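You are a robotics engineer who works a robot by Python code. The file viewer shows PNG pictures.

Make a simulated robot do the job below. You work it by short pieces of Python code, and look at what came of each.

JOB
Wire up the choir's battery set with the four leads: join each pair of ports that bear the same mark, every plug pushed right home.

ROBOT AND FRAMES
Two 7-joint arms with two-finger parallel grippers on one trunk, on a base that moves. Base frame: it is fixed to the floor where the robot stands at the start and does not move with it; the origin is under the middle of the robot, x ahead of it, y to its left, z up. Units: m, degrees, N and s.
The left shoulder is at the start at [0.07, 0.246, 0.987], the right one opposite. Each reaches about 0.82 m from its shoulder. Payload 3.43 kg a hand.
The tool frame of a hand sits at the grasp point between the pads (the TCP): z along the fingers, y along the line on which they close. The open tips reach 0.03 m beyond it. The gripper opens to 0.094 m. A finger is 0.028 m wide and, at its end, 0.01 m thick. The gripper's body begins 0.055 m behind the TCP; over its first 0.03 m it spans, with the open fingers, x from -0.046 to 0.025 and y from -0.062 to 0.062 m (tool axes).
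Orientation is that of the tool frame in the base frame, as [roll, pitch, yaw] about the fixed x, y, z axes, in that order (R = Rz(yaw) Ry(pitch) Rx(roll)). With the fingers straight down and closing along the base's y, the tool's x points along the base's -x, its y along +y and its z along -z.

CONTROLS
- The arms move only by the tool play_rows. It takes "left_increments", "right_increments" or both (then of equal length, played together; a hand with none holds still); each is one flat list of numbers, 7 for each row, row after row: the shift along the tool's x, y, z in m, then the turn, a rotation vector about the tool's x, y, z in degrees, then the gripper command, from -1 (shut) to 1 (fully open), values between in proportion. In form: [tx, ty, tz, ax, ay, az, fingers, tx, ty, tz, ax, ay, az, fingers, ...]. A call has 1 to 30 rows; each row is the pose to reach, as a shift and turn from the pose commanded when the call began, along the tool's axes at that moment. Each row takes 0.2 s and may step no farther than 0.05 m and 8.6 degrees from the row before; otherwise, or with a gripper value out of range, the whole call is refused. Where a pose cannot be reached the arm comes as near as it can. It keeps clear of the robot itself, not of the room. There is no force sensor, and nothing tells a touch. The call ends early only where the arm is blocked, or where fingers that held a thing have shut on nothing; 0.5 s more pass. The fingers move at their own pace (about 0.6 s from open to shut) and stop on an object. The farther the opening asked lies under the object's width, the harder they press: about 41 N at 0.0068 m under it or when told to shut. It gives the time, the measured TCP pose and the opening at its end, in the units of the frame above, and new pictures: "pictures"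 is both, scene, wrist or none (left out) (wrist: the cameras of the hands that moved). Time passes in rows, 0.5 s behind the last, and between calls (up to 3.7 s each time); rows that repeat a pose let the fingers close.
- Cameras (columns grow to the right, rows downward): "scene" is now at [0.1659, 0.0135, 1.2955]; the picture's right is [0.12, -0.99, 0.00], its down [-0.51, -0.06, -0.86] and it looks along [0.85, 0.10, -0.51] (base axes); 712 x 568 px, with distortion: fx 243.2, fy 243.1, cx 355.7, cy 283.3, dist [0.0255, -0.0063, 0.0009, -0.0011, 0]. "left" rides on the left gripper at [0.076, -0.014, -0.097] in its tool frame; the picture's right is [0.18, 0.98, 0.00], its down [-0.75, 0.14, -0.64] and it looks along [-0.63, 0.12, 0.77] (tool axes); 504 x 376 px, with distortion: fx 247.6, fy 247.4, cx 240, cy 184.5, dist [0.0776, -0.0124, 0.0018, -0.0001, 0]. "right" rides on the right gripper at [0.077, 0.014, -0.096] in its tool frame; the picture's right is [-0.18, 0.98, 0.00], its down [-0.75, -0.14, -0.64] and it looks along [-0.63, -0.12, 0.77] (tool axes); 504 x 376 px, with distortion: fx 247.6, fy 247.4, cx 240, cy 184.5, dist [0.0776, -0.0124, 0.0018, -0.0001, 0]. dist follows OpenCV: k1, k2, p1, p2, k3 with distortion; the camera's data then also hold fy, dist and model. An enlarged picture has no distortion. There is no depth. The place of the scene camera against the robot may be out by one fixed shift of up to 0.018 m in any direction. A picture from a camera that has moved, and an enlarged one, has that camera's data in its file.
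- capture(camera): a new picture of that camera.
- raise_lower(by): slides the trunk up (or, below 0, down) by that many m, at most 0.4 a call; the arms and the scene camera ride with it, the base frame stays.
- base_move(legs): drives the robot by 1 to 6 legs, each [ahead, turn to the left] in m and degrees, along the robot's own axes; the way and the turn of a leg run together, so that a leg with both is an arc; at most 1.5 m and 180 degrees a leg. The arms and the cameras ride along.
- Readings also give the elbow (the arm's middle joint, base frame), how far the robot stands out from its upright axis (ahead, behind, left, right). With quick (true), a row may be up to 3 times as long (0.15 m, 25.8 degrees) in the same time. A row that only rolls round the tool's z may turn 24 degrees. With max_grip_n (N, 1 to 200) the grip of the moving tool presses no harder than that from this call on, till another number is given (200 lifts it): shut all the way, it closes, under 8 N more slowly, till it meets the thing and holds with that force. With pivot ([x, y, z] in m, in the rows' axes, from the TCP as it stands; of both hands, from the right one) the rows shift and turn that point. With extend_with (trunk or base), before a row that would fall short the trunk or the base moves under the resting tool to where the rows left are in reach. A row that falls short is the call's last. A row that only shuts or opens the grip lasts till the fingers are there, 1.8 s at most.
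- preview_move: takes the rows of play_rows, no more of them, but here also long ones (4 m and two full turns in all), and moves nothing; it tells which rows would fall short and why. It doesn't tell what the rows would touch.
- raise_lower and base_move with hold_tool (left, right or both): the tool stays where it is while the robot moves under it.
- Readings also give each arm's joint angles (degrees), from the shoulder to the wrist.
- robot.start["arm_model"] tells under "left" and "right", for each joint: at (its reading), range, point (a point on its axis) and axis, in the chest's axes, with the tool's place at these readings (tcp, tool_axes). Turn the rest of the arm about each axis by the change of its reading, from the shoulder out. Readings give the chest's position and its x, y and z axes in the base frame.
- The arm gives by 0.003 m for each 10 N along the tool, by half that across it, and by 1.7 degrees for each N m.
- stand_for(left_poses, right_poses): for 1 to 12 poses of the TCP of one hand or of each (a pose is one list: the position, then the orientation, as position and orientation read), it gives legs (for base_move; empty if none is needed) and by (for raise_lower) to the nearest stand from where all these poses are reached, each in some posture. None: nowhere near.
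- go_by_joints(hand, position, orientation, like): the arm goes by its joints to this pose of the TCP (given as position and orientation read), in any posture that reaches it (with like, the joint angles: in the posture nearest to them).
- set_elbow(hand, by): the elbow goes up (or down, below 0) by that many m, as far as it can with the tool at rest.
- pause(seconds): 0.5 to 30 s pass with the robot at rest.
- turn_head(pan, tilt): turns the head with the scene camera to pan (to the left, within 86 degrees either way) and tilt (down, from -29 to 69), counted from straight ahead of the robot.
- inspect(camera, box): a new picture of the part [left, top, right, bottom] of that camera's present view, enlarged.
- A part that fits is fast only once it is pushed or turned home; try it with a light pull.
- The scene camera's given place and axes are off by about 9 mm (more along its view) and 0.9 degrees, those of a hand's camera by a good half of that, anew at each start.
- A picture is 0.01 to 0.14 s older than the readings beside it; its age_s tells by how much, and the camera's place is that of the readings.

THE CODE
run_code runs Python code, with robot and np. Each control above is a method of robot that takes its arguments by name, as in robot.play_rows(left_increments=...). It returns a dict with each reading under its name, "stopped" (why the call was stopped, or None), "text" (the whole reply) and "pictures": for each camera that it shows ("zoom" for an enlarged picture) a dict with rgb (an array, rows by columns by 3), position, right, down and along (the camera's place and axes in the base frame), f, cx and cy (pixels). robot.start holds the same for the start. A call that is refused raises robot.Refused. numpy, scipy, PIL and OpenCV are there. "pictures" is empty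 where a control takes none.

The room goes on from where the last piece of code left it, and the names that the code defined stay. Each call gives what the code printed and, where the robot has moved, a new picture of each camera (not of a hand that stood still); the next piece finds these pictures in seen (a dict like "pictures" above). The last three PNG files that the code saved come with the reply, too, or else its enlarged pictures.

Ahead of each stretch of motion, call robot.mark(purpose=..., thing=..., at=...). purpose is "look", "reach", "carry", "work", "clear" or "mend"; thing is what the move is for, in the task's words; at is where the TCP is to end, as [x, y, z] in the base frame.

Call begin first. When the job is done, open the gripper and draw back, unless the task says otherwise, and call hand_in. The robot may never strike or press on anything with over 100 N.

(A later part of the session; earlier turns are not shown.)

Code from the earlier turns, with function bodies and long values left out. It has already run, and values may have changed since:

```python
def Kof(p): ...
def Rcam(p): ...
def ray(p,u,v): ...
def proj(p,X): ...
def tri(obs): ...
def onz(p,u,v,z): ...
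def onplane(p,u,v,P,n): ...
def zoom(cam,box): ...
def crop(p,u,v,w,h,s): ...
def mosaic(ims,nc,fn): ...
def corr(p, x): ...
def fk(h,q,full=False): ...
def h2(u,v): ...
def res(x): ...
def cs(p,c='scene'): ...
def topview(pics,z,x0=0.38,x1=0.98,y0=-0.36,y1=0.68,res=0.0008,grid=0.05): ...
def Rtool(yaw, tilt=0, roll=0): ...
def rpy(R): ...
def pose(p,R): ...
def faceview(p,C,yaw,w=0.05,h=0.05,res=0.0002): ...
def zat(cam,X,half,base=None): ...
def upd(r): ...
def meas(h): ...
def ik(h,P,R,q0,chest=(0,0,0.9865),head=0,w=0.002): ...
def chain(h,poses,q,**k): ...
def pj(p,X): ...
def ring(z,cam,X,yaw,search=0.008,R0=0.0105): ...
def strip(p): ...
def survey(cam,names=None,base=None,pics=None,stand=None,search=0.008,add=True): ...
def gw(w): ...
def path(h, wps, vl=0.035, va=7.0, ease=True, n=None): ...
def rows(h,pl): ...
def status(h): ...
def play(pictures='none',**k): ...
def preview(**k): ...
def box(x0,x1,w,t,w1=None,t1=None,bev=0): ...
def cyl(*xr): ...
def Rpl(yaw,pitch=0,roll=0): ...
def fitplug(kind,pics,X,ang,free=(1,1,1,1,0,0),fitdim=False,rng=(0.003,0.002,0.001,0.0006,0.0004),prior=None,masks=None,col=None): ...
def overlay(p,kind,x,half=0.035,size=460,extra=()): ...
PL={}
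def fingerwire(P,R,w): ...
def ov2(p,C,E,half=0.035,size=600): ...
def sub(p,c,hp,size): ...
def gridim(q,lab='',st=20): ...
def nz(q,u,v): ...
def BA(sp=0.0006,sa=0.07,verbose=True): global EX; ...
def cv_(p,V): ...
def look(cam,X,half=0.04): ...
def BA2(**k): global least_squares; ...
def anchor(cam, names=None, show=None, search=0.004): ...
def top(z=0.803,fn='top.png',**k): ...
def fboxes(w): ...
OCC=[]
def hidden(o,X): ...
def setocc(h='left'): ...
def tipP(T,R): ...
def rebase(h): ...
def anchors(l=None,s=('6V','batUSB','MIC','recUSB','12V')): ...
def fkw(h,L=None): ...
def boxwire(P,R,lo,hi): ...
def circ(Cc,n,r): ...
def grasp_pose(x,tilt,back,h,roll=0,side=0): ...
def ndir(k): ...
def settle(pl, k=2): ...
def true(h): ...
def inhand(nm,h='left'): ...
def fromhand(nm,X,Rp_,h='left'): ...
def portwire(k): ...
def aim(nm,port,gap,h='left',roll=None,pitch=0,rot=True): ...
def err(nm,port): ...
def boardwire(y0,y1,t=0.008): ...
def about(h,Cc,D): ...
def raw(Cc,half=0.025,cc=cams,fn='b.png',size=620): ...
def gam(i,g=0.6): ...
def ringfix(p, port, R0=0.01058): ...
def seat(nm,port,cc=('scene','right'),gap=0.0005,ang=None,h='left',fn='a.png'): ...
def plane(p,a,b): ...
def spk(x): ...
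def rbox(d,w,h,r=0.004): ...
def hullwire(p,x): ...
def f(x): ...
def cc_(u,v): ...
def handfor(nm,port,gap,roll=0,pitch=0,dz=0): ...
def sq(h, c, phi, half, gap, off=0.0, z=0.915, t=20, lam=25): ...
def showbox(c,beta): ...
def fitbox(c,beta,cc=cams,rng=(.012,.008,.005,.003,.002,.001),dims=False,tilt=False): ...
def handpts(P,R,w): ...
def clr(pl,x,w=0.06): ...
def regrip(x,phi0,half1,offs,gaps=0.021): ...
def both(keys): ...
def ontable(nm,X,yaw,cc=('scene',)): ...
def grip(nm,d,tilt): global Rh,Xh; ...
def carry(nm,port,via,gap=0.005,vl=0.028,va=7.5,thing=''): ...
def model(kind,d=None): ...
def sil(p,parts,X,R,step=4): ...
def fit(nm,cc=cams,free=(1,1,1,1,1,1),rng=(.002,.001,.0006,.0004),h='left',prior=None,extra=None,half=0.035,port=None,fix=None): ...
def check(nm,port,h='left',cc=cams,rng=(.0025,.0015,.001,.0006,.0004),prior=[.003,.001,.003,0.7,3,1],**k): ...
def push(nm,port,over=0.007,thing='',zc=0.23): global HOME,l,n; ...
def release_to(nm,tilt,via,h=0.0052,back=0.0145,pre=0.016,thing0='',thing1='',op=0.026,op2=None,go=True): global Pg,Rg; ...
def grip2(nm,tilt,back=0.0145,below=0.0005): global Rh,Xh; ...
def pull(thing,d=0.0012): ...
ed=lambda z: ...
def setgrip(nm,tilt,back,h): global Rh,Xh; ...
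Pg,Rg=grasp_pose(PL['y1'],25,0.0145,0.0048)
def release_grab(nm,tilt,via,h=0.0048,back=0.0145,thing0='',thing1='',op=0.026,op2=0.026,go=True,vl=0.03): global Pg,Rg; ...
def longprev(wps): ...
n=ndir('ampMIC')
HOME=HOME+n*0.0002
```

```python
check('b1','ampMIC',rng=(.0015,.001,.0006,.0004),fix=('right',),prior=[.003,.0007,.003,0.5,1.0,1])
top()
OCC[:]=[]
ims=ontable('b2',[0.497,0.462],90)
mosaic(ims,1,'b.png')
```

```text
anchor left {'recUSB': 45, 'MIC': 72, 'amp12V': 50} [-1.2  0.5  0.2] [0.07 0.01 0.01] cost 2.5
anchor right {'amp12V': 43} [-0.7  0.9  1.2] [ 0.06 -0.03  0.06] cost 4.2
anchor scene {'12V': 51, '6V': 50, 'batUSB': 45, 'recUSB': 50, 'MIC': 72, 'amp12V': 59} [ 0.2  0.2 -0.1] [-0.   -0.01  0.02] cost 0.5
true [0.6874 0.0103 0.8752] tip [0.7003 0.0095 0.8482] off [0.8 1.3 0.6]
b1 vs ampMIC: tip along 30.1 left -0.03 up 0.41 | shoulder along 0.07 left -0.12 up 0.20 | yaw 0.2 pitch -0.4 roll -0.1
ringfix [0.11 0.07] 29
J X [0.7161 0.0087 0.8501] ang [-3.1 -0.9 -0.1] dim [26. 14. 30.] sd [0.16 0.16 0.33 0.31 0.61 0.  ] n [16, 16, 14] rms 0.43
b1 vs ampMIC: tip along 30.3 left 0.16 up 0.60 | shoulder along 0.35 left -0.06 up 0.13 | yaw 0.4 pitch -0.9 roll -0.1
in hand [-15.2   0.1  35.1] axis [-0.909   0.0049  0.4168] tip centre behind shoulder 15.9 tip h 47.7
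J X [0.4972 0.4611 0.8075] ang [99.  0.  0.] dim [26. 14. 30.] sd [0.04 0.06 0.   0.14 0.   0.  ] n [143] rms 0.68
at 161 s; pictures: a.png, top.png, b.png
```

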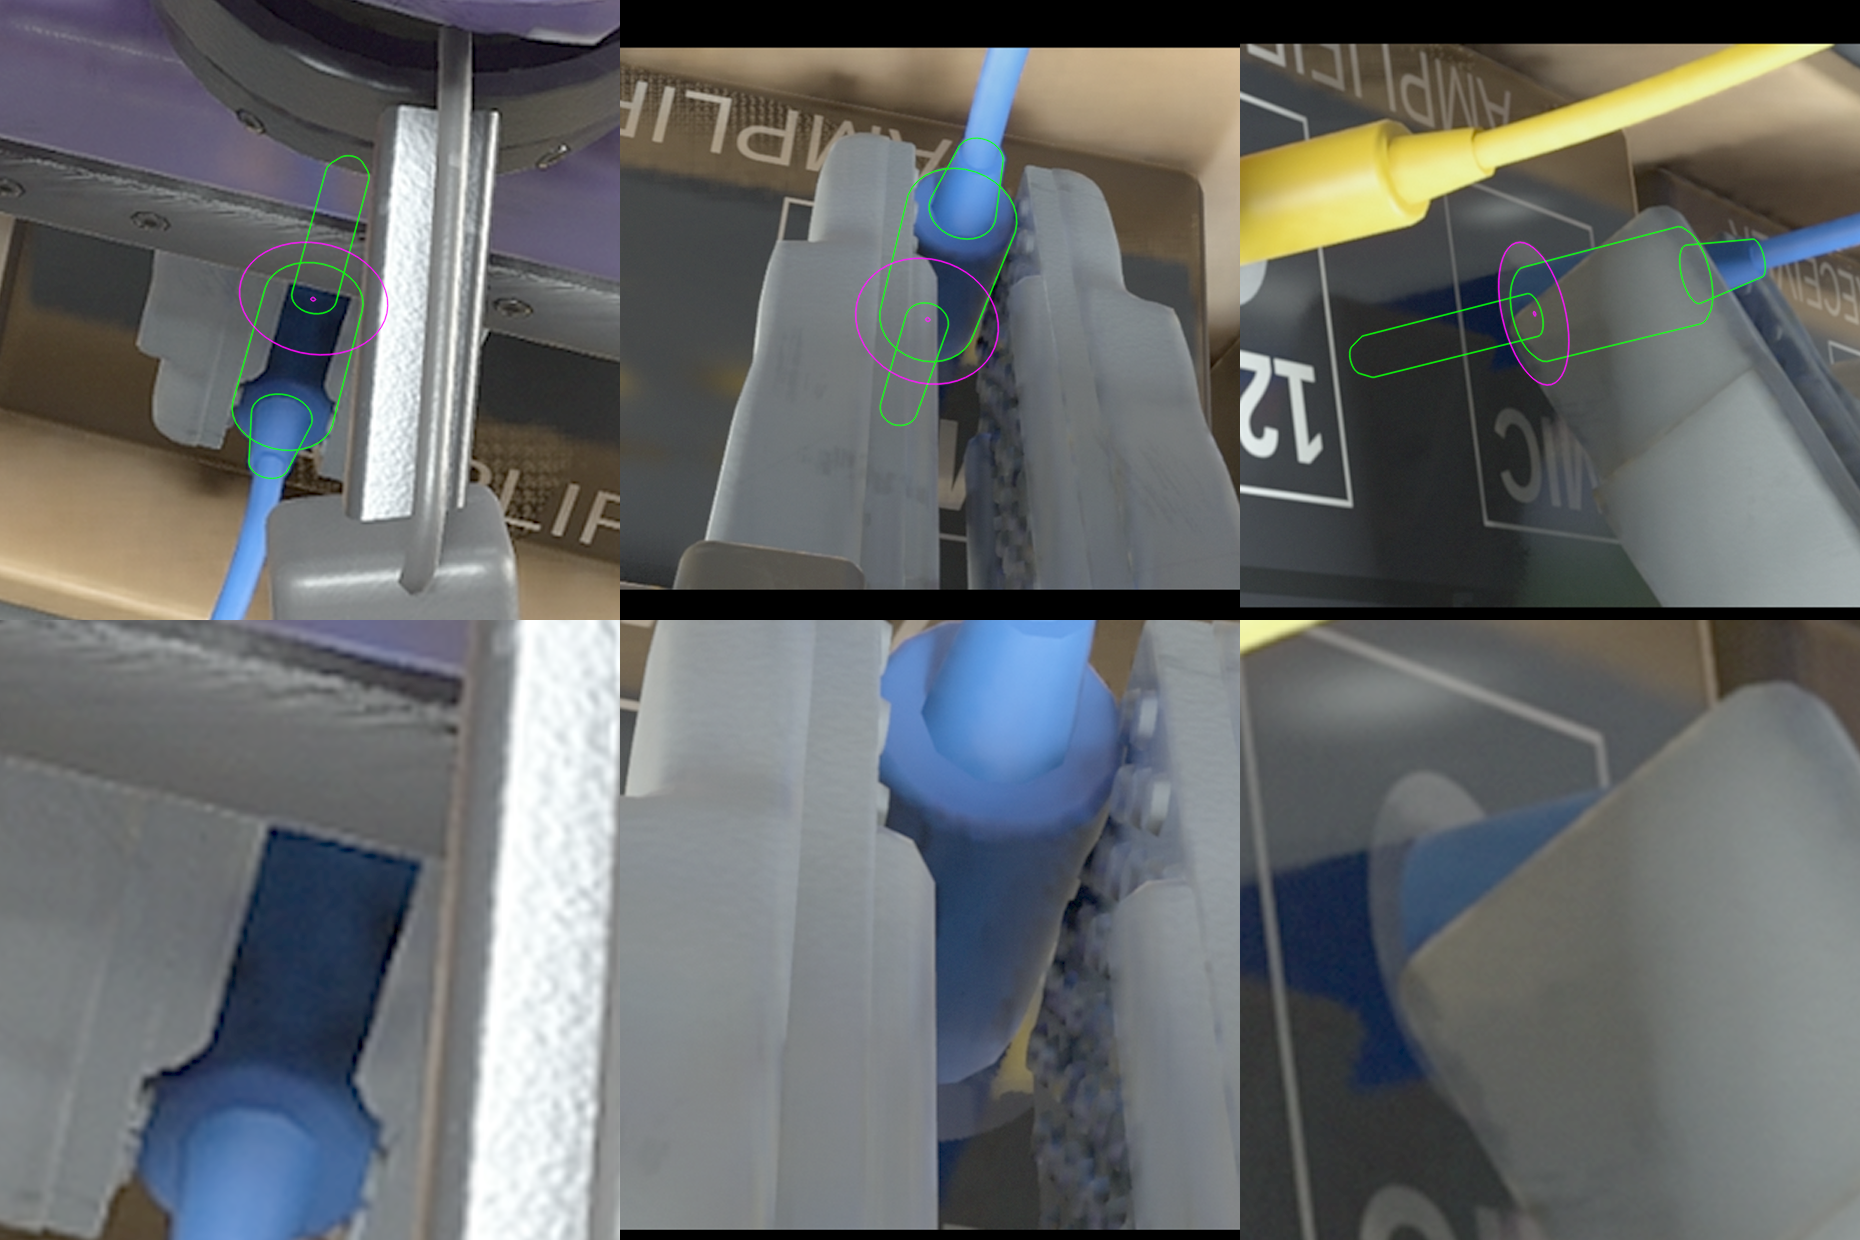

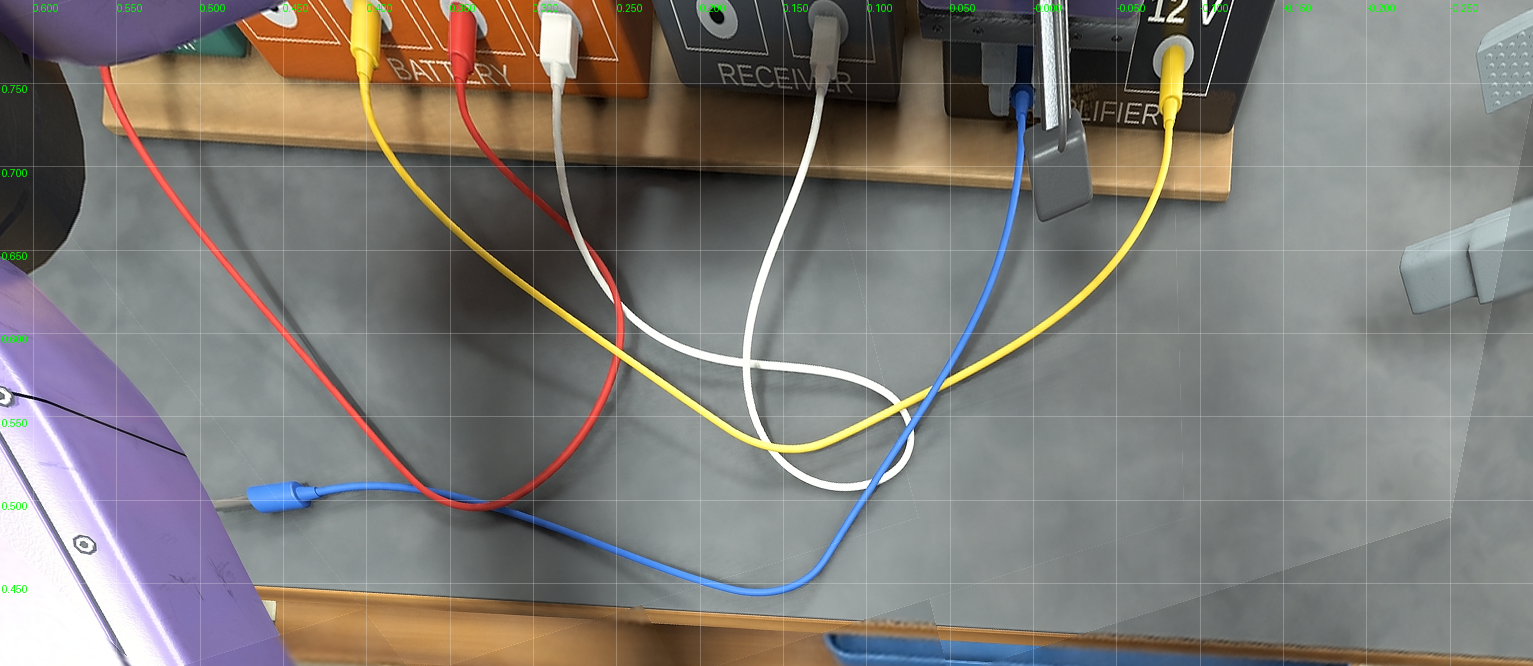

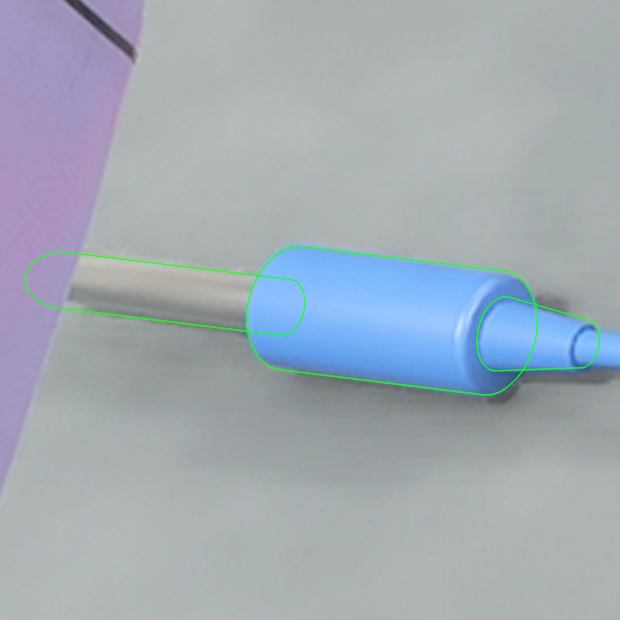

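```python
via=[([0.62,0.06,0.925],0),([0.53,0.36,0.915],70)]
release_grab('b2',20,via,h=0.0052,op=0.028,op2=0.028,go=False,vl=0.035)
v=[([0.475,0.43,0.875],70),([0.48,0.35,0.925],30),([0.56,0.22,0.925],0)]
longprev([(p,Rtool(y,20)) for p,y in via]+[(Pg+[0,0,0.04],Rg),(Pg,Rg),(Pg+[0,0,0.02],Rg)]+[(p,Rtool(y,20)) for p,y in v]+[([0.67,0.178,0.877],Rtool(-4,20))])
```

```text
23 left hand would fall short: row 16, 17, 18, 19, 20, 21, 22, 23 (row 16: joint 1, 7 at its end (1 is at the shoulder); short by 0.01 m and 3.0 degrees; another posture of the arm reaches the last pose; with extend_with the robot looks for a place from which the rows are in reach)
left hand would fall short: row 3, 4, 5, 6 (row 3: joint 1, 7 at its end (1 is at the shoulder); short by 0.032 m and 10.0 degrees; another posture of the arm reaches the last pose; with extend_with the robot looks for a place from which the rows are in reach)
at 161 s; pictures: scene
```

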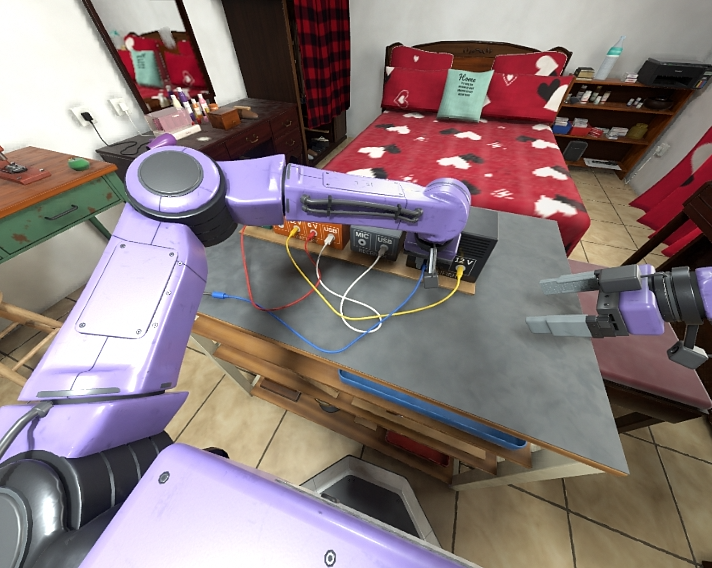

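```python
VS={'far':[([0.64,0.06,0.925],0),([0.62,0.36,0.915],45)],
'mid':[([0.62,0.06,0.925],0),([0.53,0.36,0.915],70)],
'late':[([0.62,0.06,0.925],-3),([0.54,0.40,0.91],25)],
'early':[([0.62,0.06,0.925],15),([0.58,0.25,0.915],85)]}
for tl in (20,15,12,8):
    for k,via in VS.items():
        print(tl,k,end=' ');release_grab('b2',tl,via,h=0.0052,back=0.0155,op=0.028,op2=0.028,go=False,vl=0.035)
print(robot.start['arm_model']['left'])
```

```text
20 far 26 every row is in reach
20 mid 23 left hand would fall short: row 16, 17, 18, 19, 20, 21, 22, 23 (row 16: joint 1, 7 at its end (1 is at the shoulder); short by 0.01 m and 3.0 degrees; another posture of the arm reaches the last pose; with extend_with the robot looks for a place from which the rows are in reach)
20 late 30 left hand would fall short: row 23, 24, 25, 26, 27, 28, 29, 30 (row 23: joint 1, 7 at its end (1 is at the shoulder); short by 0.006 m and 6.0 degrees; another posture of the arm reaches the last pose; with extend_with the robot looks for a place from which the rows are in reach)
20 early 26 every row is in reach
15 far 26 every row is in reach
15 mid 23 left hand would fall short: row 16, 17, 18, 19, 20, 21, 22, 23 (row 16: joint 1, 7 at its end (1 is at the shoulder); short by 0.009 m and 3.0 degrees; another posture of the arm reaches the last pose; with extend_with the robot looks for a place from which the rows are in reach)
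15 late 30 left hand would fall short: row 23, 24, 25 (row 23: joint 7 at its end (1 is at the shoulder); short by 0.003 m and 4.0 degrees; another posture of the arm reaches the last pose; with extend_with the robot looks for a place from which the rows are in reach)
15 early 26 every row is in reach
12 far 26 every row is in reach
12 mid 23 left hand would fall short: row 16, 17, 18, 19, 20, 21, 22, 23 (row 16: joint 1, 7 at its end (1 is at the shoulder); short by 0.008 m and 2.0 degrees; another posture of the arm reaches the last pose; with extend_with the robot looks for a place from which the rows are in reach)
12 late 30 every row is in reach
12 early 26 every row is in reach
8 far 26 every row is in reach
8 mid 23 every row is in reach
8 late 30 every row is in reach
8 early 27 every row is in reach
{'at': [169.6, -7.89, -46.16, 77.69, 56.98, -124.95, 0.97], 'range': [[-66.0, 170.0], [-23.0, 147.0], [-147.0, 147.0], [2.0, 144.0], [-164.0, 164.0], [-164.0, 164.0], [-172.0, 172.0]], 'point': [[0.0699, 0.177, 0.0001], [0.0699, 0.2462, 0.0001], [0.0854, 0.2342, 0.0847], [0.1424, 0.2276, 0.2814], [0.2203, 0.2906, 0.3291], [0.3844, 0.4427, 0.3703], [0.3844, 0.4428, 0.3153]], 'axis': [[0.0, -1.0, -0.0001], [-0.9836, 0.0, 0.1804], [-0.1787, 0.1374, -0.9743], [-0.6922, 0.6861, 0.2238], [-0.7212, -0.6687, -0.1808], [-0.0155, -0.8662, 0.4994], [-0.0012, -0.0009, 1.0]], 'slides': [False, False, False, False, False, False, False], 'tcp': [0.3846, 0.4429, 0.1803], 'tool_axes': [[-1.0, 0.0003, -0.0012], [0.0003, 1.0, 0.0009], [0.0012, 0.0009, -1.0]]}
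at 161 s; pictures: scene
```

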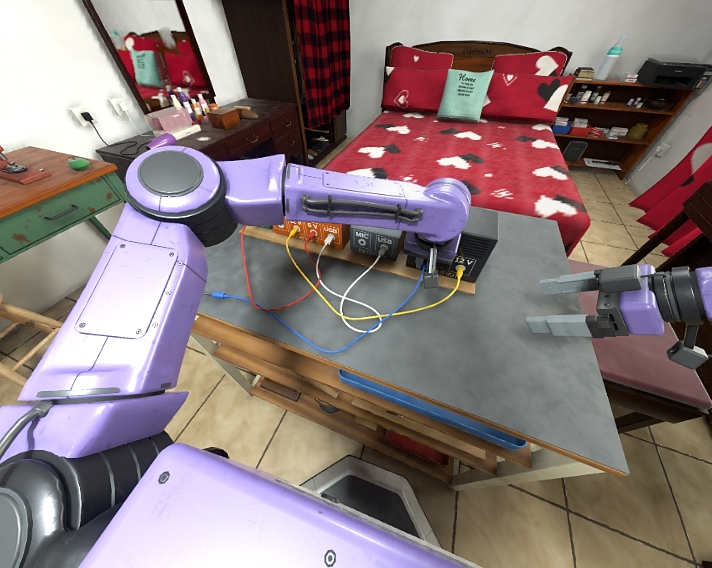

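```python
for via in ([([0.635,0.05,0.925],10),([0.58,0.25,0.915],65)],[([0.64,0.06,0.925],12),([0.59,0.27,0.915],72)],[([0.64,0.06,0.925],10),([0.60,0.32,0.915],65)]):
    release_grab('b2',15,via,h=0.0048,back=0.0155,op=0.028,op2=0.028,go=False,vl=0.035)
    v=[([0.485,0.43,0.875],70),([0.485,0.35,0.925],30),([0.56,0.22,0.925],0)]
    longprev([(p,Rtool(y,15)) for p,y in via]+[(Pg+[0,0,0.04],Rg),(Pg,Rg),(Pg+[0,0,0.02],Rg)]+[(p,Rtool(y,15)) for p,y in v]+[([0.67,0.178,0.877],Rtool(-4,15)),([0.72,0.175,0.877],Rtool(-4,15))])
```

```text
23 left hand would fall short: row 16, 17, 18, 19, 20, 21, 22, 23 (row 16: joint 1, 7 at its end (1 is at the shoulder); short by 0.004 m and 1.0 degrees; another posture of the arm reaches the last pose; with extend_with the robot looks for a place from which the rows are in reach)
left hand would fall short: row 3, 4, 5, 6 (row 3: joint 1, 7 at its end (1 is at the shoulder); short by 0.036 m and 6.0 degrees; another posture of the arm reaches the last pose; with extend_with the robot looks for a place from which the rows are in reach)
24 every row is in reach
left hand would fall short: row 7, 8, 9, 10 (row 7: the arm would meet the robot's body; short by 0.069 m and 29.0 degrees; another posture of the arm reaches the last pose; with extend_with the robot looks for a place from which the rows are in reach)
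22 every row is in reach
left hand would fall short: row 7, 8, 9, 10 (row 7: the arm would meet the robot's body; short by 0.07 m and 29.0 degrees; another posture of the arm reaches the last pose; with extend_with the robot looks for a place from which the rows are in reach)
at 161 s; pictures: scene
```

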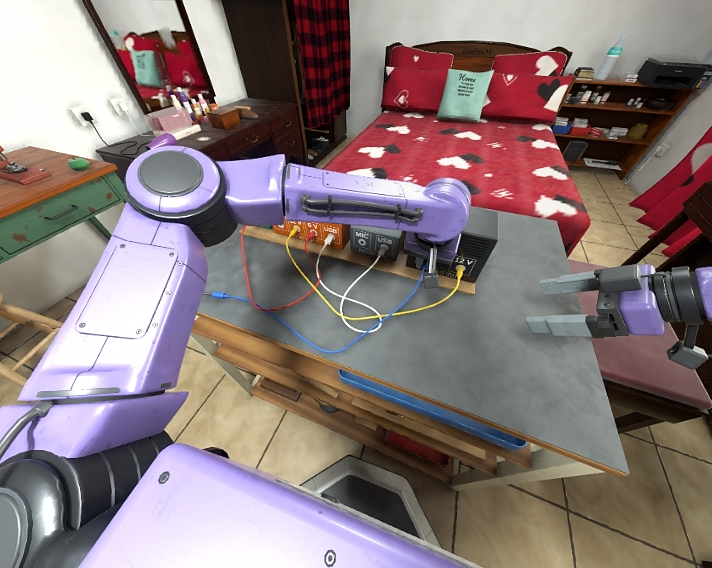

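```python
AP={'A':[([0.64,0.06,0.925],10),([0.60,0.32,0.915],65)],'far':VS['far'],'B':[([0.64,0.06,0.925],5),([0.61,0.38,0.915],60)]}
CV={'1':[([0.495,0.44,0.87],65),([0.515,0.41,0.90],20),([0.59,0.24,0.925],-2)],
'2':[([0.495,0.44,0.87],70),([0.51,0.38,0.905],35),([0.58,0.24,0.925],0)],
'3':[([0.49,0.44,0.865],65),([0.50,0.40,0.89],25),([0.56,0.25,0.915],0)]}
for tl in (15,12):
  for ka,via in AP.items():
    print('--',tl,ka,end=' ');release_grab('b2',tl,via,h=0.0048,back=0.0155,op=0.028,op2=0.028,go=False,vl=0.035)
    for kc,v in CV.items():
        print(kc,end=' ');longprev([(p,Rtool(y,tl)) for p,y in via]+[(Pg+[0,0,0.04],Rg),(Pg,Rg),(Pg+[0,0,0.02],Rg)]+[(p,Rtool(y,tl)) for p,y in v]+[([0.67,0.178,0.877],Rtool(-4,tl)),([0.72,0.175,0.877],Rtool(-4,tl))])
```

```text
-- 15 A 22 every row is in reach
1 left hand would fall short: row 8, 9 (row 8: the arm would meet the robot's body; short by 0.141 m and 16.0 degrees; another posture of the arm reaches the last pose; with extend_with the robot looks for a place from which the rows are in reach)
2 left hand would fall short: row 7, 8, 9 (row 7: the arm would meet the robot's body; short by 0.02 m and 10.0 degrees; another posture of the arm reaches the last pose; with extend_with the robot looks for a place from which the rows are in reach)
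3 left hand would fall short: row 8, 9 (row 8: the arm would meet the robot's body; short by 0.153 m and 23.0 degrees; another posture of the arm reaches the last pose; with extend_with the robot looks for a place from which the rows are in reach)
-- 15 far 26 every row is in reach
1 left hand would fall short: row 8, 9 (row 8: the arm would meet the robot's body; short by 0.135 m and 16.0 degrees; another posture of the arm reaches the last pose; with extend_with the robot looks for a place from which the rows are in reach)
2 left hand would fall short: row 7, 8, 9 (row 7: the arm would meet the robot's body; short by 0.019 m and 10.0 degrees; another posture of the arm reaches the last pose; with extend_with the robot looks for a place from which the rows are in reach)
3 left hand would fall short: row 8, 9 (row 8: the arm would meet the robot's body; short by 0.149 m and 23.0 degrees; another posture of the arm reaches the last pose; with extend_with the robot looks for a place from which the rows are in reach)
-- 15 B 24 every row is in reach
1 left hand would fall short: row 8, 9 (row 8: the arm would meet the robot's body; short by 0.131 m and 15.0 degrees; another posture of the arm reaches the last pose; with extend_with the robot looks for a place from which the rows are in reach)
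2 left hand would fall short: row 7, 8, 9 (row 7: the arm would meet the robot's body; short by 0.018 m and 9.0 degrees; another posture of the arm reaches the last pose; with extend_with the robot looks for a place from which the rows are in reach)
3 left hand would fall short: row 8, 9 (row 8: the arm would meet the robot's body; short by 0.151 m and 23.0 degrees; another posture of the arm reaches the last pose; with extend_with the robot looks for a place from which the rows are in reach)
-- 12 A 23 every row is in reach
1 left hand would fall short: row 8, 9 (row 8: the arm would meet the robot's body; short by 0.102 m and 12.0 degrees; another posture of the arm reaches the last pose; with extend_with the robot looks for a place from which the rows are in reach)
2 left hand would fall short: row 7, 8, 9 (row 7: the arm would meet the robot's body; short by 0.008 m and 3.0 degrees; another posture of the arm reaches the last pose; with extend_with the robot looks for a place from which the rows are in reach)
3 left hand would fall short: row 8, 9 (row 8: the arm would meet the robot's body; short by 0.135 m and 21.0 degrees; another posture of the arm reaches the last pose; with extend_with the robot looks for a place from which the rows are in reach)
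-- 12 far 26 every row is in reach
1 left hand would fall short: row 8, 9 (row 8: the arm would meet the robot's body; short by 0.114 m and 13.0 degrees; another posture of the arm reaches the last pose; with extend_with the robot looks for a place from which the rows are in reach)
2 left hand would fall short: row 7, 8, 9 (row 7: the arm would meet the robot's body; short by 0.007 m and 3.0 degrees; another posture of the arm reaches the last pose; with extend_with the robot looks for a place from which the rows are in reach)
3 left hand would fall short: row 8, 9 (row 8: the arm would meet the robot's body; short by 0.131 m and 20.0 degrees; another posture of the arm reaches the last pose; with extend_with the robot looks for a place from which the rows are in reach)
-- 12 B 24 every row is in reach
1 left hand would fall short: row 8, 9 (row 8: the arm would meet the robot's body; short by 0.102 m and 12.0 degrees; another posture of the arm reaches the last pose; with extend_with the robot looks for a place from which the rows are in reach)
2 left hand would fall short: row 7, 8, 9 (row 7: the arm would meet the robot's body; short by 0.008 m and 3.0 degrees; another posture of the arm reaches the last pose; with extend_with the robot looks for a place from which the rows are in reach)
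3 left hand would fall short: row 8, 9 (row 8: the arm would meet the robot's body; short by 0.135 m and 21.0 degrees; another posture of the arm reaches the last pose; with extend_with the robot looks for a place from which the rows are in reach)
at 161 s; pictures: scene
```

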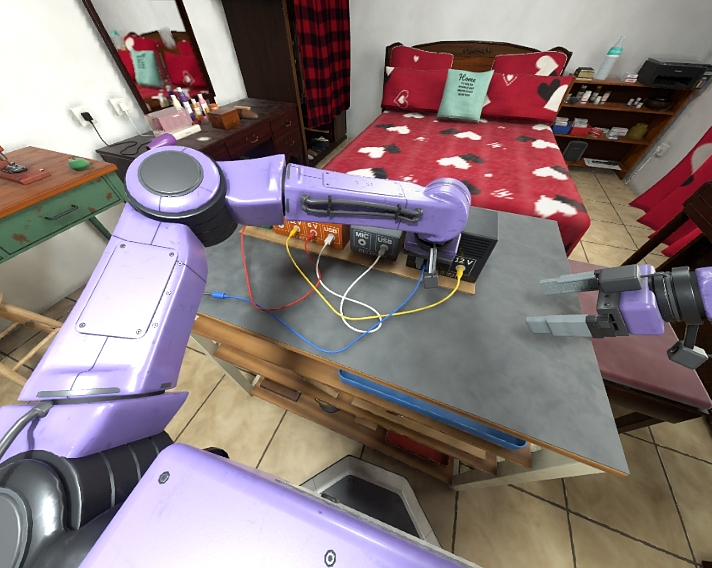

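```python
B2=PL['b2'].copy()
def b2yaw(y):
    x=B2.copy();c=x[:3]-Rpl(x[3],0,0)[:,0]*0.0145;x[3]=y;x[:3]=c+Rpl(y,0,0)[:,0]*0.0145;PL['b2']=x
for tl in (15,12):
  for y in (94,90,86):
    b2yaw(y)
    for ka,via in {'mid':[([0.62,0.06,0.925],0),([0.53,0.36,0.915],62)],'late':[([0.62,0.06,0.925],-2),([0.53,0.38,0.91],50)]}.items():
        print('--',tl,y,ka,end=' ');release_grab('b2',tl,via,h=0.0048,back=0.0155,op=0.028,op2=0.03,go=False,vl=0.035)
        v=CV['2'];longprev([(p,Rtool(y,tl)) for p,y in via]+[(Pg+[0,0,0.04],Rg),(Pg,Rg),(Pg+[0,0,0.02],Rg)]+[(p,Rtool(y,tl)) for p,y in v]+[([0.67,0.178,0.877],Rtool(-4,tl)),([0.72,0.175,0.877],Rtool(-4,tl))])
PL['b2']=B2.copy()
```

```text
-- 15 94 mid 23 every row is in reach
left hand would fall short: row 3 (row 3: joint 7 at its end (1 is at the shoulder); short by 0.021 m and 8.0 degrees; another posture of the arm reaches the last pose; with extend_with the robot looks for a place from which the rows are in reach)
-- 15 94 late 26 every row is in reach
every row is in reach
-- 15 90 mid 23 every row is in reach
every row is in reach
-- 15 90 late 25 every row is in reach
every row is in reach
-- 15 86 mid 22 every row is in reach
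every row is in reach
-- 15 86 late 24 every row is in reach
every row is in reach
-- 12 94 mid 23 every row is in reach
every row is in reach
-- 12 94 late 26 every row is in reach
every row is in reach
-- 12 90 mid 23 every row is in reach
every row is in reach
-- 12 90 late 25 every row is in reach
every row is in reach
-- 12 86 mid 22 every row is in reach
every row is in reach
-- 12 86 late 24 every row is in reach
every row is in reach
at 161 s; pictures: scene
```

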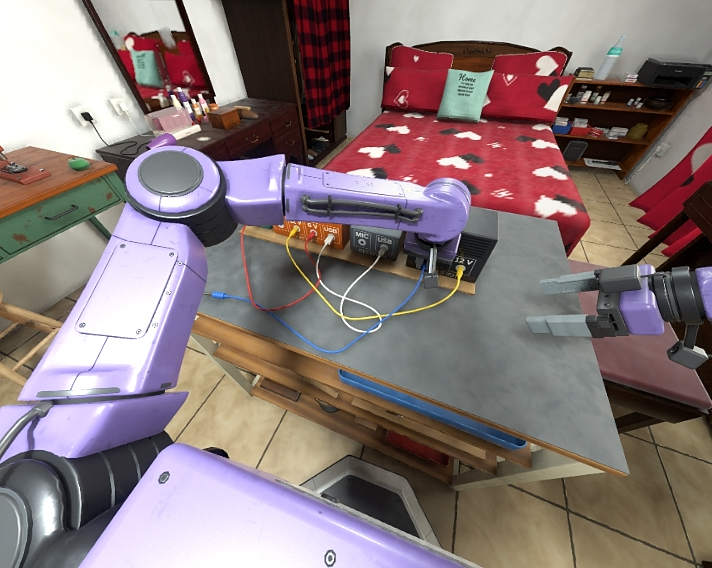

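```python
b2yaw(92)
ok=release_grab('b2',13,[([0.62,0.06,0.925],0),([0.53,0.36,0.915],60)],h=0.0045,back=0.0155,op=0.028,op2=0.03,vl=0.035,thing0='blue plug in the amplifier MIC port',thing1='second plug of the blue lead')
print(ok)
if ok: r=carry('b2','MIC',[(np.array([0.49,0.44,0.87]),68),(np.array([0.50,0.38,0.91]),32),(np.array([0.57,0.23,0.925]),0)],gap=0.006,thing='second blue plug to the receiver MIC port')
```

```text
23 every row is in reach
left at [0.6871 0.0103 0.8737] off mm [ 0.5  1.3 -0.9] deg [-0.18 -0.03  0.32] w 0.0285 q [114.7, 18.3, 70.8, 91.1, -66.9, -82.0, 93.7] elb [0.4501, 0.3068, 1.0946] chest [0.1192, -0.0001, 0.9858] t 161.5
["left joints allow a turn about the tool's z of: [270.0, -120.0]"]
left at [0.5    0.4396 0.8345] off mm [0.2 0.5 0.3] deg [-0.2   0.09  0.22] w 0.0124 q [110.2, 94.8, 76.3, 123.9, -52.5, -129.3, 166.5] elb [0.1981, 0.538, 0.982] chest [0.1193, 0.0001, 0.9862] t 167.3
["left joints allow a turn about the tool's z of: [340.0, 0.0]"]
True
23
every row is in reach
left at [0.676  0.1792 0.8791] off mm [-0.3  1.2  2.4] deg [ 0.1  -0.01 -0.08] w 0.0124 q [105.2, 45.1, 83.5, 97.9, -57.1, -101.7, 80.6] elb [0.4079, 0.43, 1.0415] chest [0.1195, 0.0, 0.9852] t 172.2
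["left joints allow a turn about the tool's z of: [280.0, -170.0]"]
at 172 s; pictures: scene, left
```

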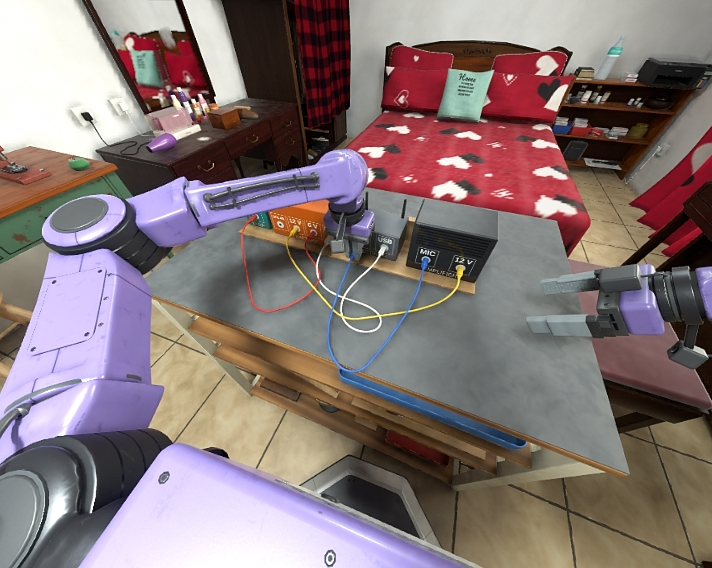

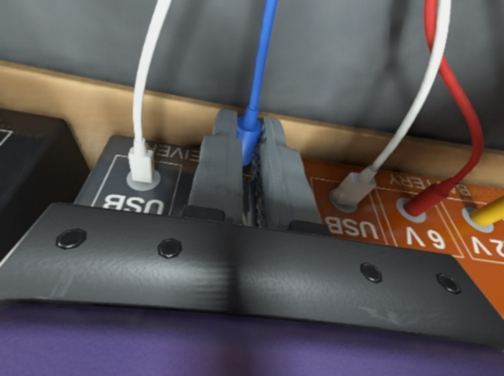

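```python
check('b2','MIC',rng=(.0025,.0015,.001,.0006,.0004),fix=(),prior=[.003,.0007,.003,0.6,1.0,1])
_=seat('b1','ampMIC',fn='b.png')
```

```text
anchor left {'12V': 46, '6V': 44, 'batUSB': 40, 'recUSB': 52} [-1.9  0.7  0.9] [0.03 0.01 0.07] cost 6.3
anchor right {'recUSB': 42, 'ampMIC': 38, 'amp12V': 42} [-0.5  0.9  1.2] [ 0.07 -0.03  0.03] cost 3.6
anchor scene {'solar': 72, '12V': 51, '6V': 45, 'recUSB': 53, 'ampMIC': 53, 'amp12V': 59} [ 0.2  0.  -0.1] [-0.   -0.    0.01] cost 0.5
true [0.675  0.1786 0.8782] tip [0.6817 0.1782 0.849 ] off [-1.3  0.6  1.5]
b2 vs MIC: tip along -7.4 left 0.63 up 1.35 | shoulder along -37.36 left 0.59 up 1.42 | yaw 0.1 pitch 0.1 roll 0.1
J X [0.6968 0.1775 0.8513] ang [-3.2  0.3  0.1] dim [26. 14. 30.] sd [0.07 0.1  0.04 0.19 0.08 0.  ] n [12, 28, 107] rms 0.47
b2 vs MIC: tip along -7.8 left 1.32 up 1.10 | shoulder along -37.80 left 0.93 up 1.28 | yaw 0.8 pitch 0.3 roll 0.1
in hand [-15.2   0.3  31.1] axis [-0.9735  0.0117  0.2286] tip centre behind shoulder 15.1 tip h 48.5
ringfix [0.19 0.03] 69
ringfix [ 0.27 -0.06] 68
J X [0.7161 0.0088 0.8499] ang [-3.1 -0.4 -0.1] dim [26. 14. 30.] sd [0.06 0.03 0.05 0.1  0.13 0.  ] n [109, 78] rms 0.49
b1 vs ampMIC: tip along 30.3 left 0.26 up 0.07 | shoulder along 0.31 left 0.04 up -0.12 | yaw 0.4 pitch -0.4 roll -0.1
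at 172 s; pictures: a.png, b.png
```

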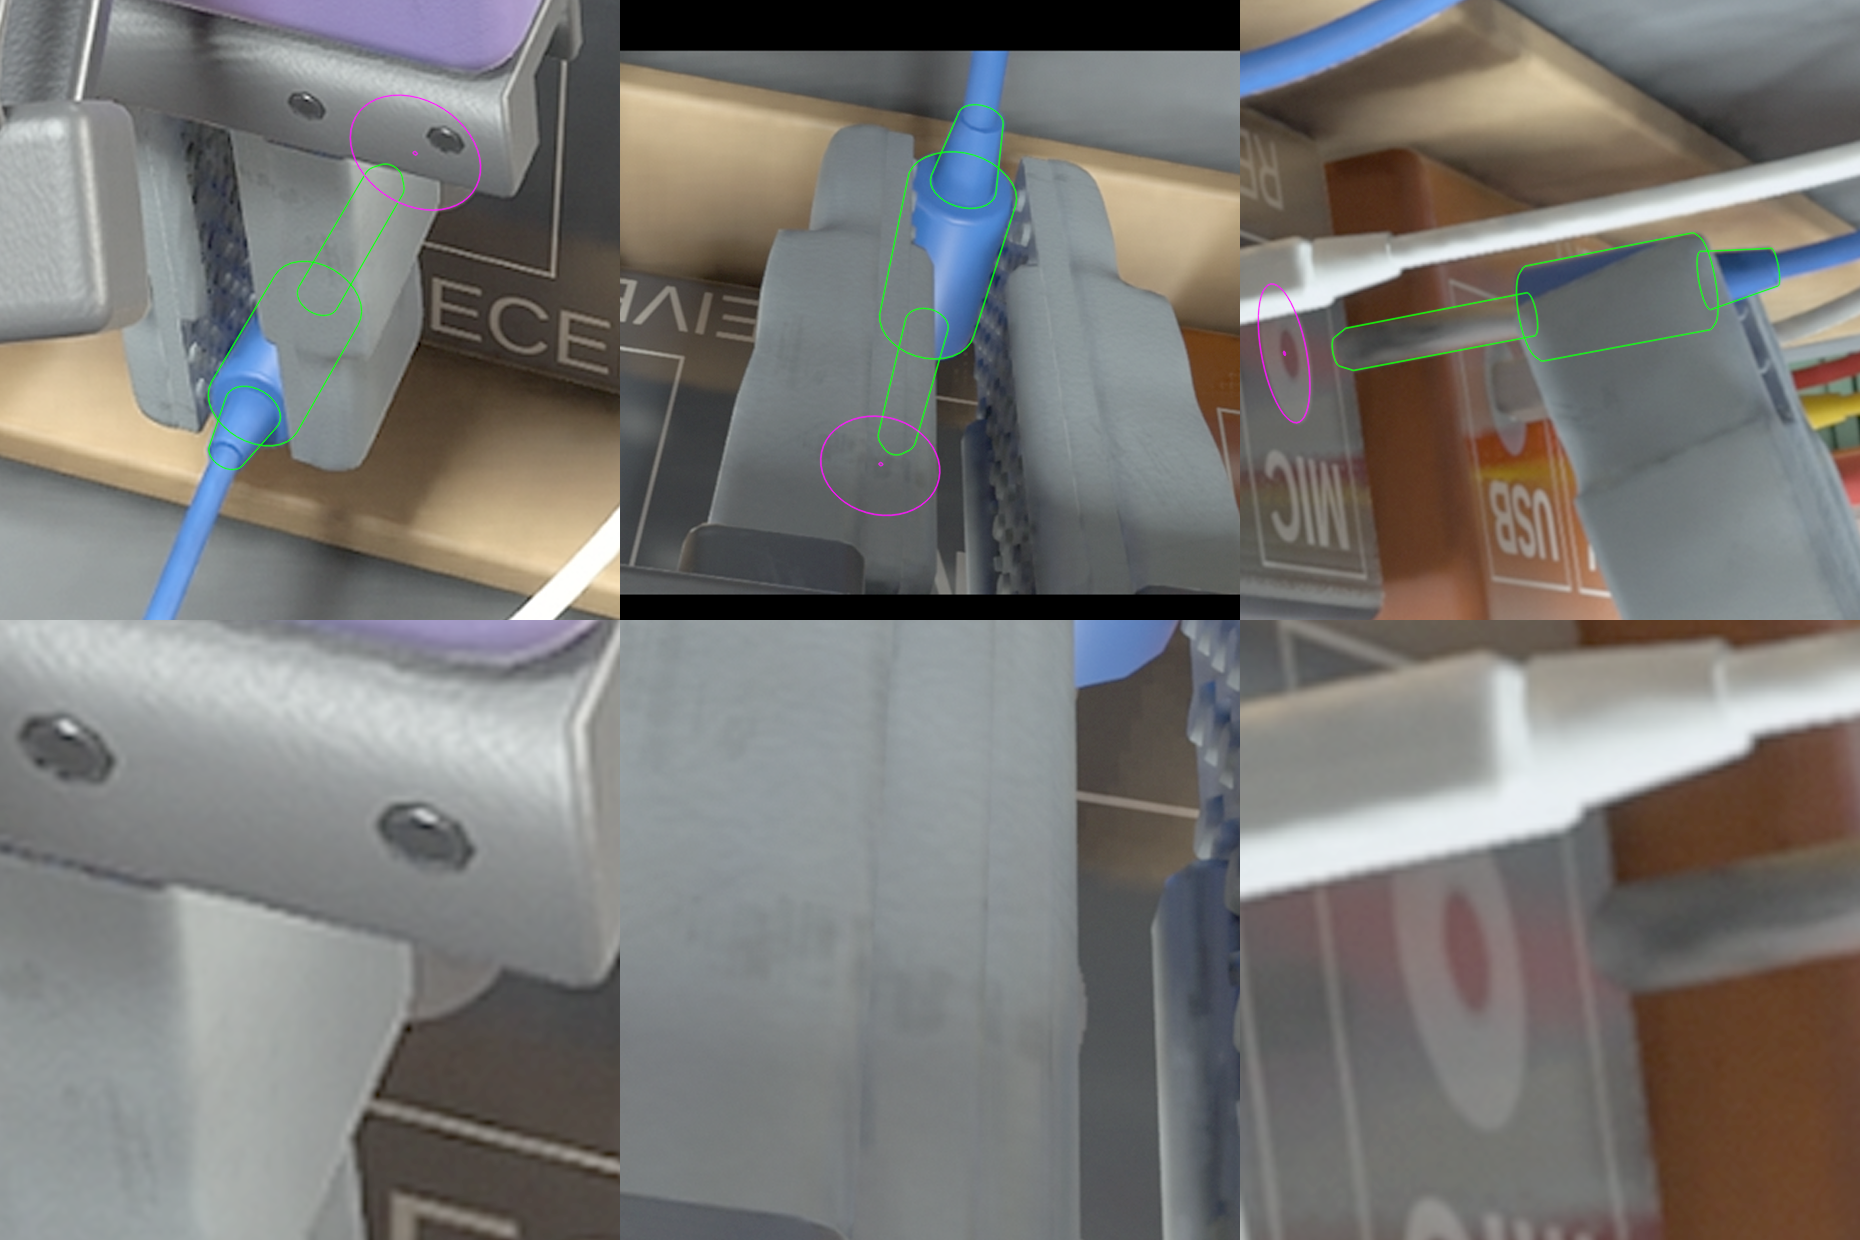

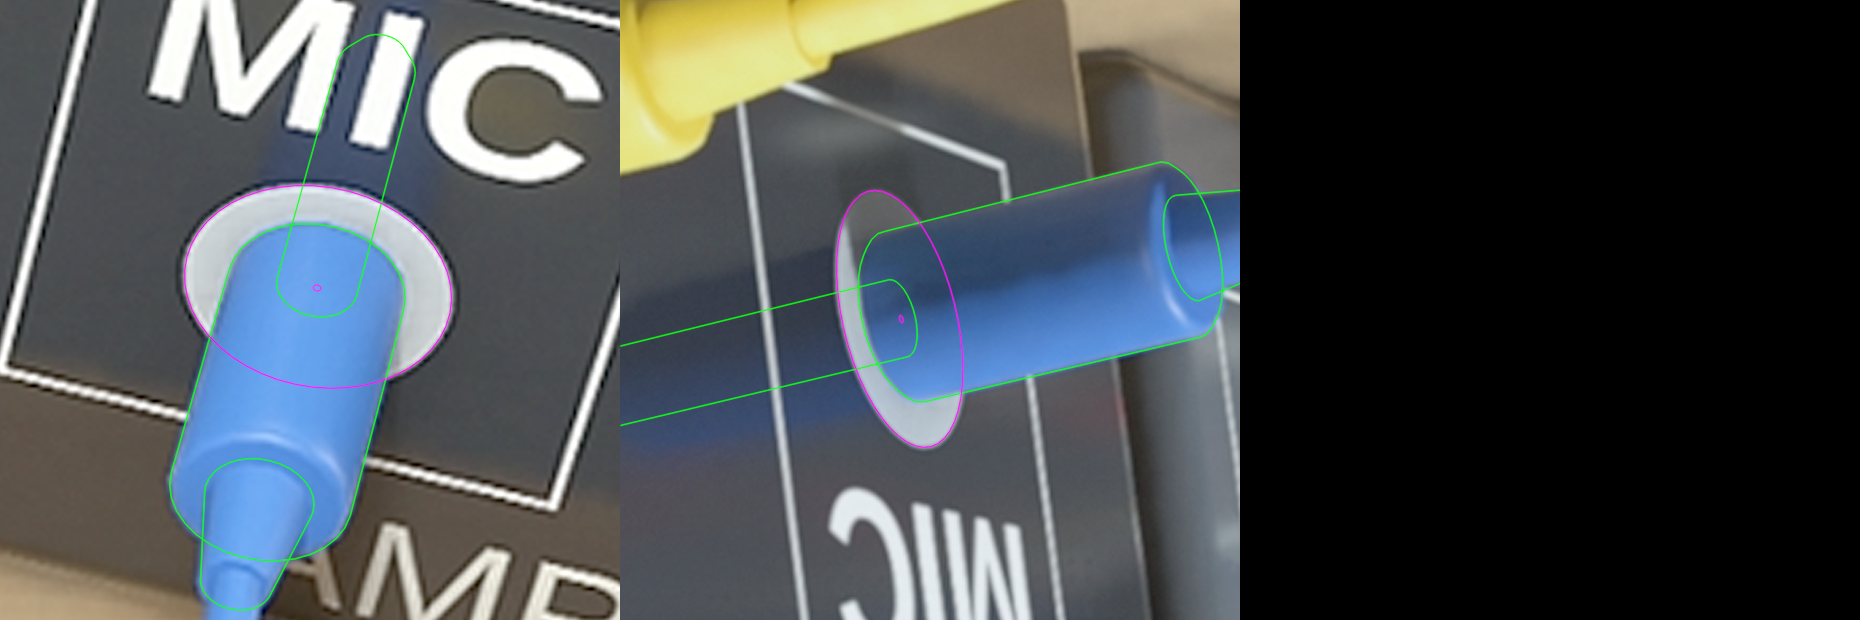

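```python
PL['b2'][3]=-3.7;PL['b2'][1]-=0.00015
Xh,Rh=inhand('b2')
r=push('b2','MIC',over=0.008,zc=0.2,thing='second blue plug into the receiver MIC port')
```

```text
in hand [-15.2   0.2  31.1] axis [-0.9735  0.0038  0.2286] tip centre behind shoulder 15.1 tip h 48.5
left at [0.7162 0.1733 0.8775] off mm [-5.6 -0.8  3.8] deg [ 0.33  0.52 -0.13] w 0.0124 q [102.7, 38.6, 84.4, 86.1, -57.8, -101.2, 74.6] elb [0.4307, 0.4023, 1.0401] chest [0.1154, -0.0, 0.9864] t 175.0
["left joints allow a turn about the tool's z of: [260.0, -160.0]"]
at 175 s; pictures: scene, right, left
```

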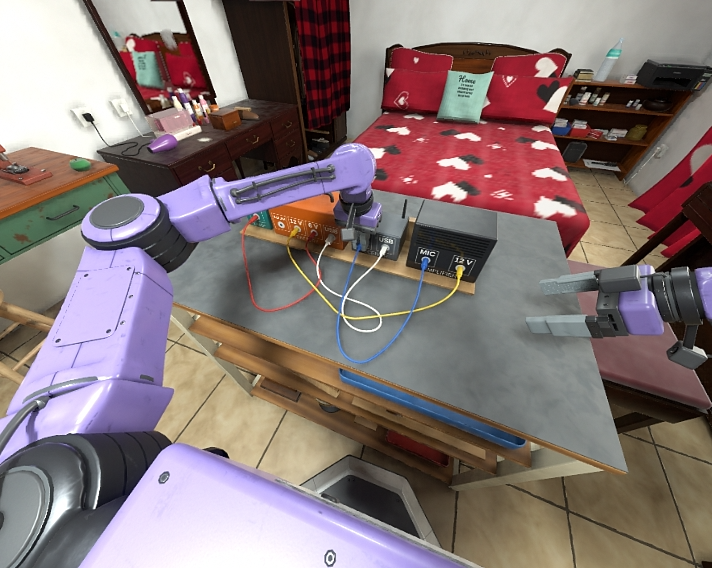

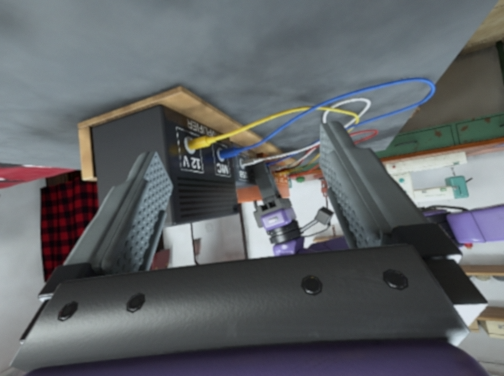

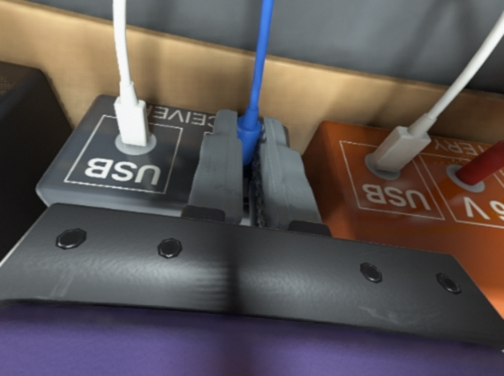

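```python
check('b2','MIC',rng=(.0015,.001,.0006,.0004),fix=(),prior=[.003,.0007,.003,0.5,1.0,1])
```

```text
anchor left {'6V': 40, 'batUSB': 41, 'recUSB': 50} [-0.5  0.2 -0.3] [ 0.09  0.01 -0.06] cost 6.7
anchor right {'ampMIC': 38, 'amp12V': 42} [-0.5  0.4 -0. ] [0.01 0.01 0.03] cost 0.6
anchor scene {'solar': 72, '12V': 51, '6V': 44, 'batUSB': 47, 'recUSB': 52, 'ampMIC': 53, 'amp12V': 59} [ 0.6  0.5 -0.5] [-0.01  0.01 -0.02] cost 16.2
true [0.7143 0.1745 0.8759] tip [0.7211 0.1742 0.8467] off [-7.4  0.4  2.2]
b2 vs MIC: tip along 31.7 left -0.78 up -1.10 | shoulder along 1.74 left -0.59 up -0.97 | yaw -0.4 pitch 0.2 roll 0.4
J X [0.7353 0.1731 0.8503] ang [-4.1 -0.3  0.4] dim [26. 14. 30.] sd [0.1  0.1  0.1  0.2  0.19 0.  ] n [9, 26, 24] rms 0.57
b2 vs MIC: tip along 31.0 left -0.75 up 0.48 | shoulder along 0.96 left -0.70 up 0.35 | yaw -0.1 pitch -0.3 roll 0.4
in hand [-14.8   0.1  29.6] axis [-0.9754  0.0085  0.2202] tip centre behind shoulder 14.3 tip h 46.2
at 175 s; pictures: a.png
```

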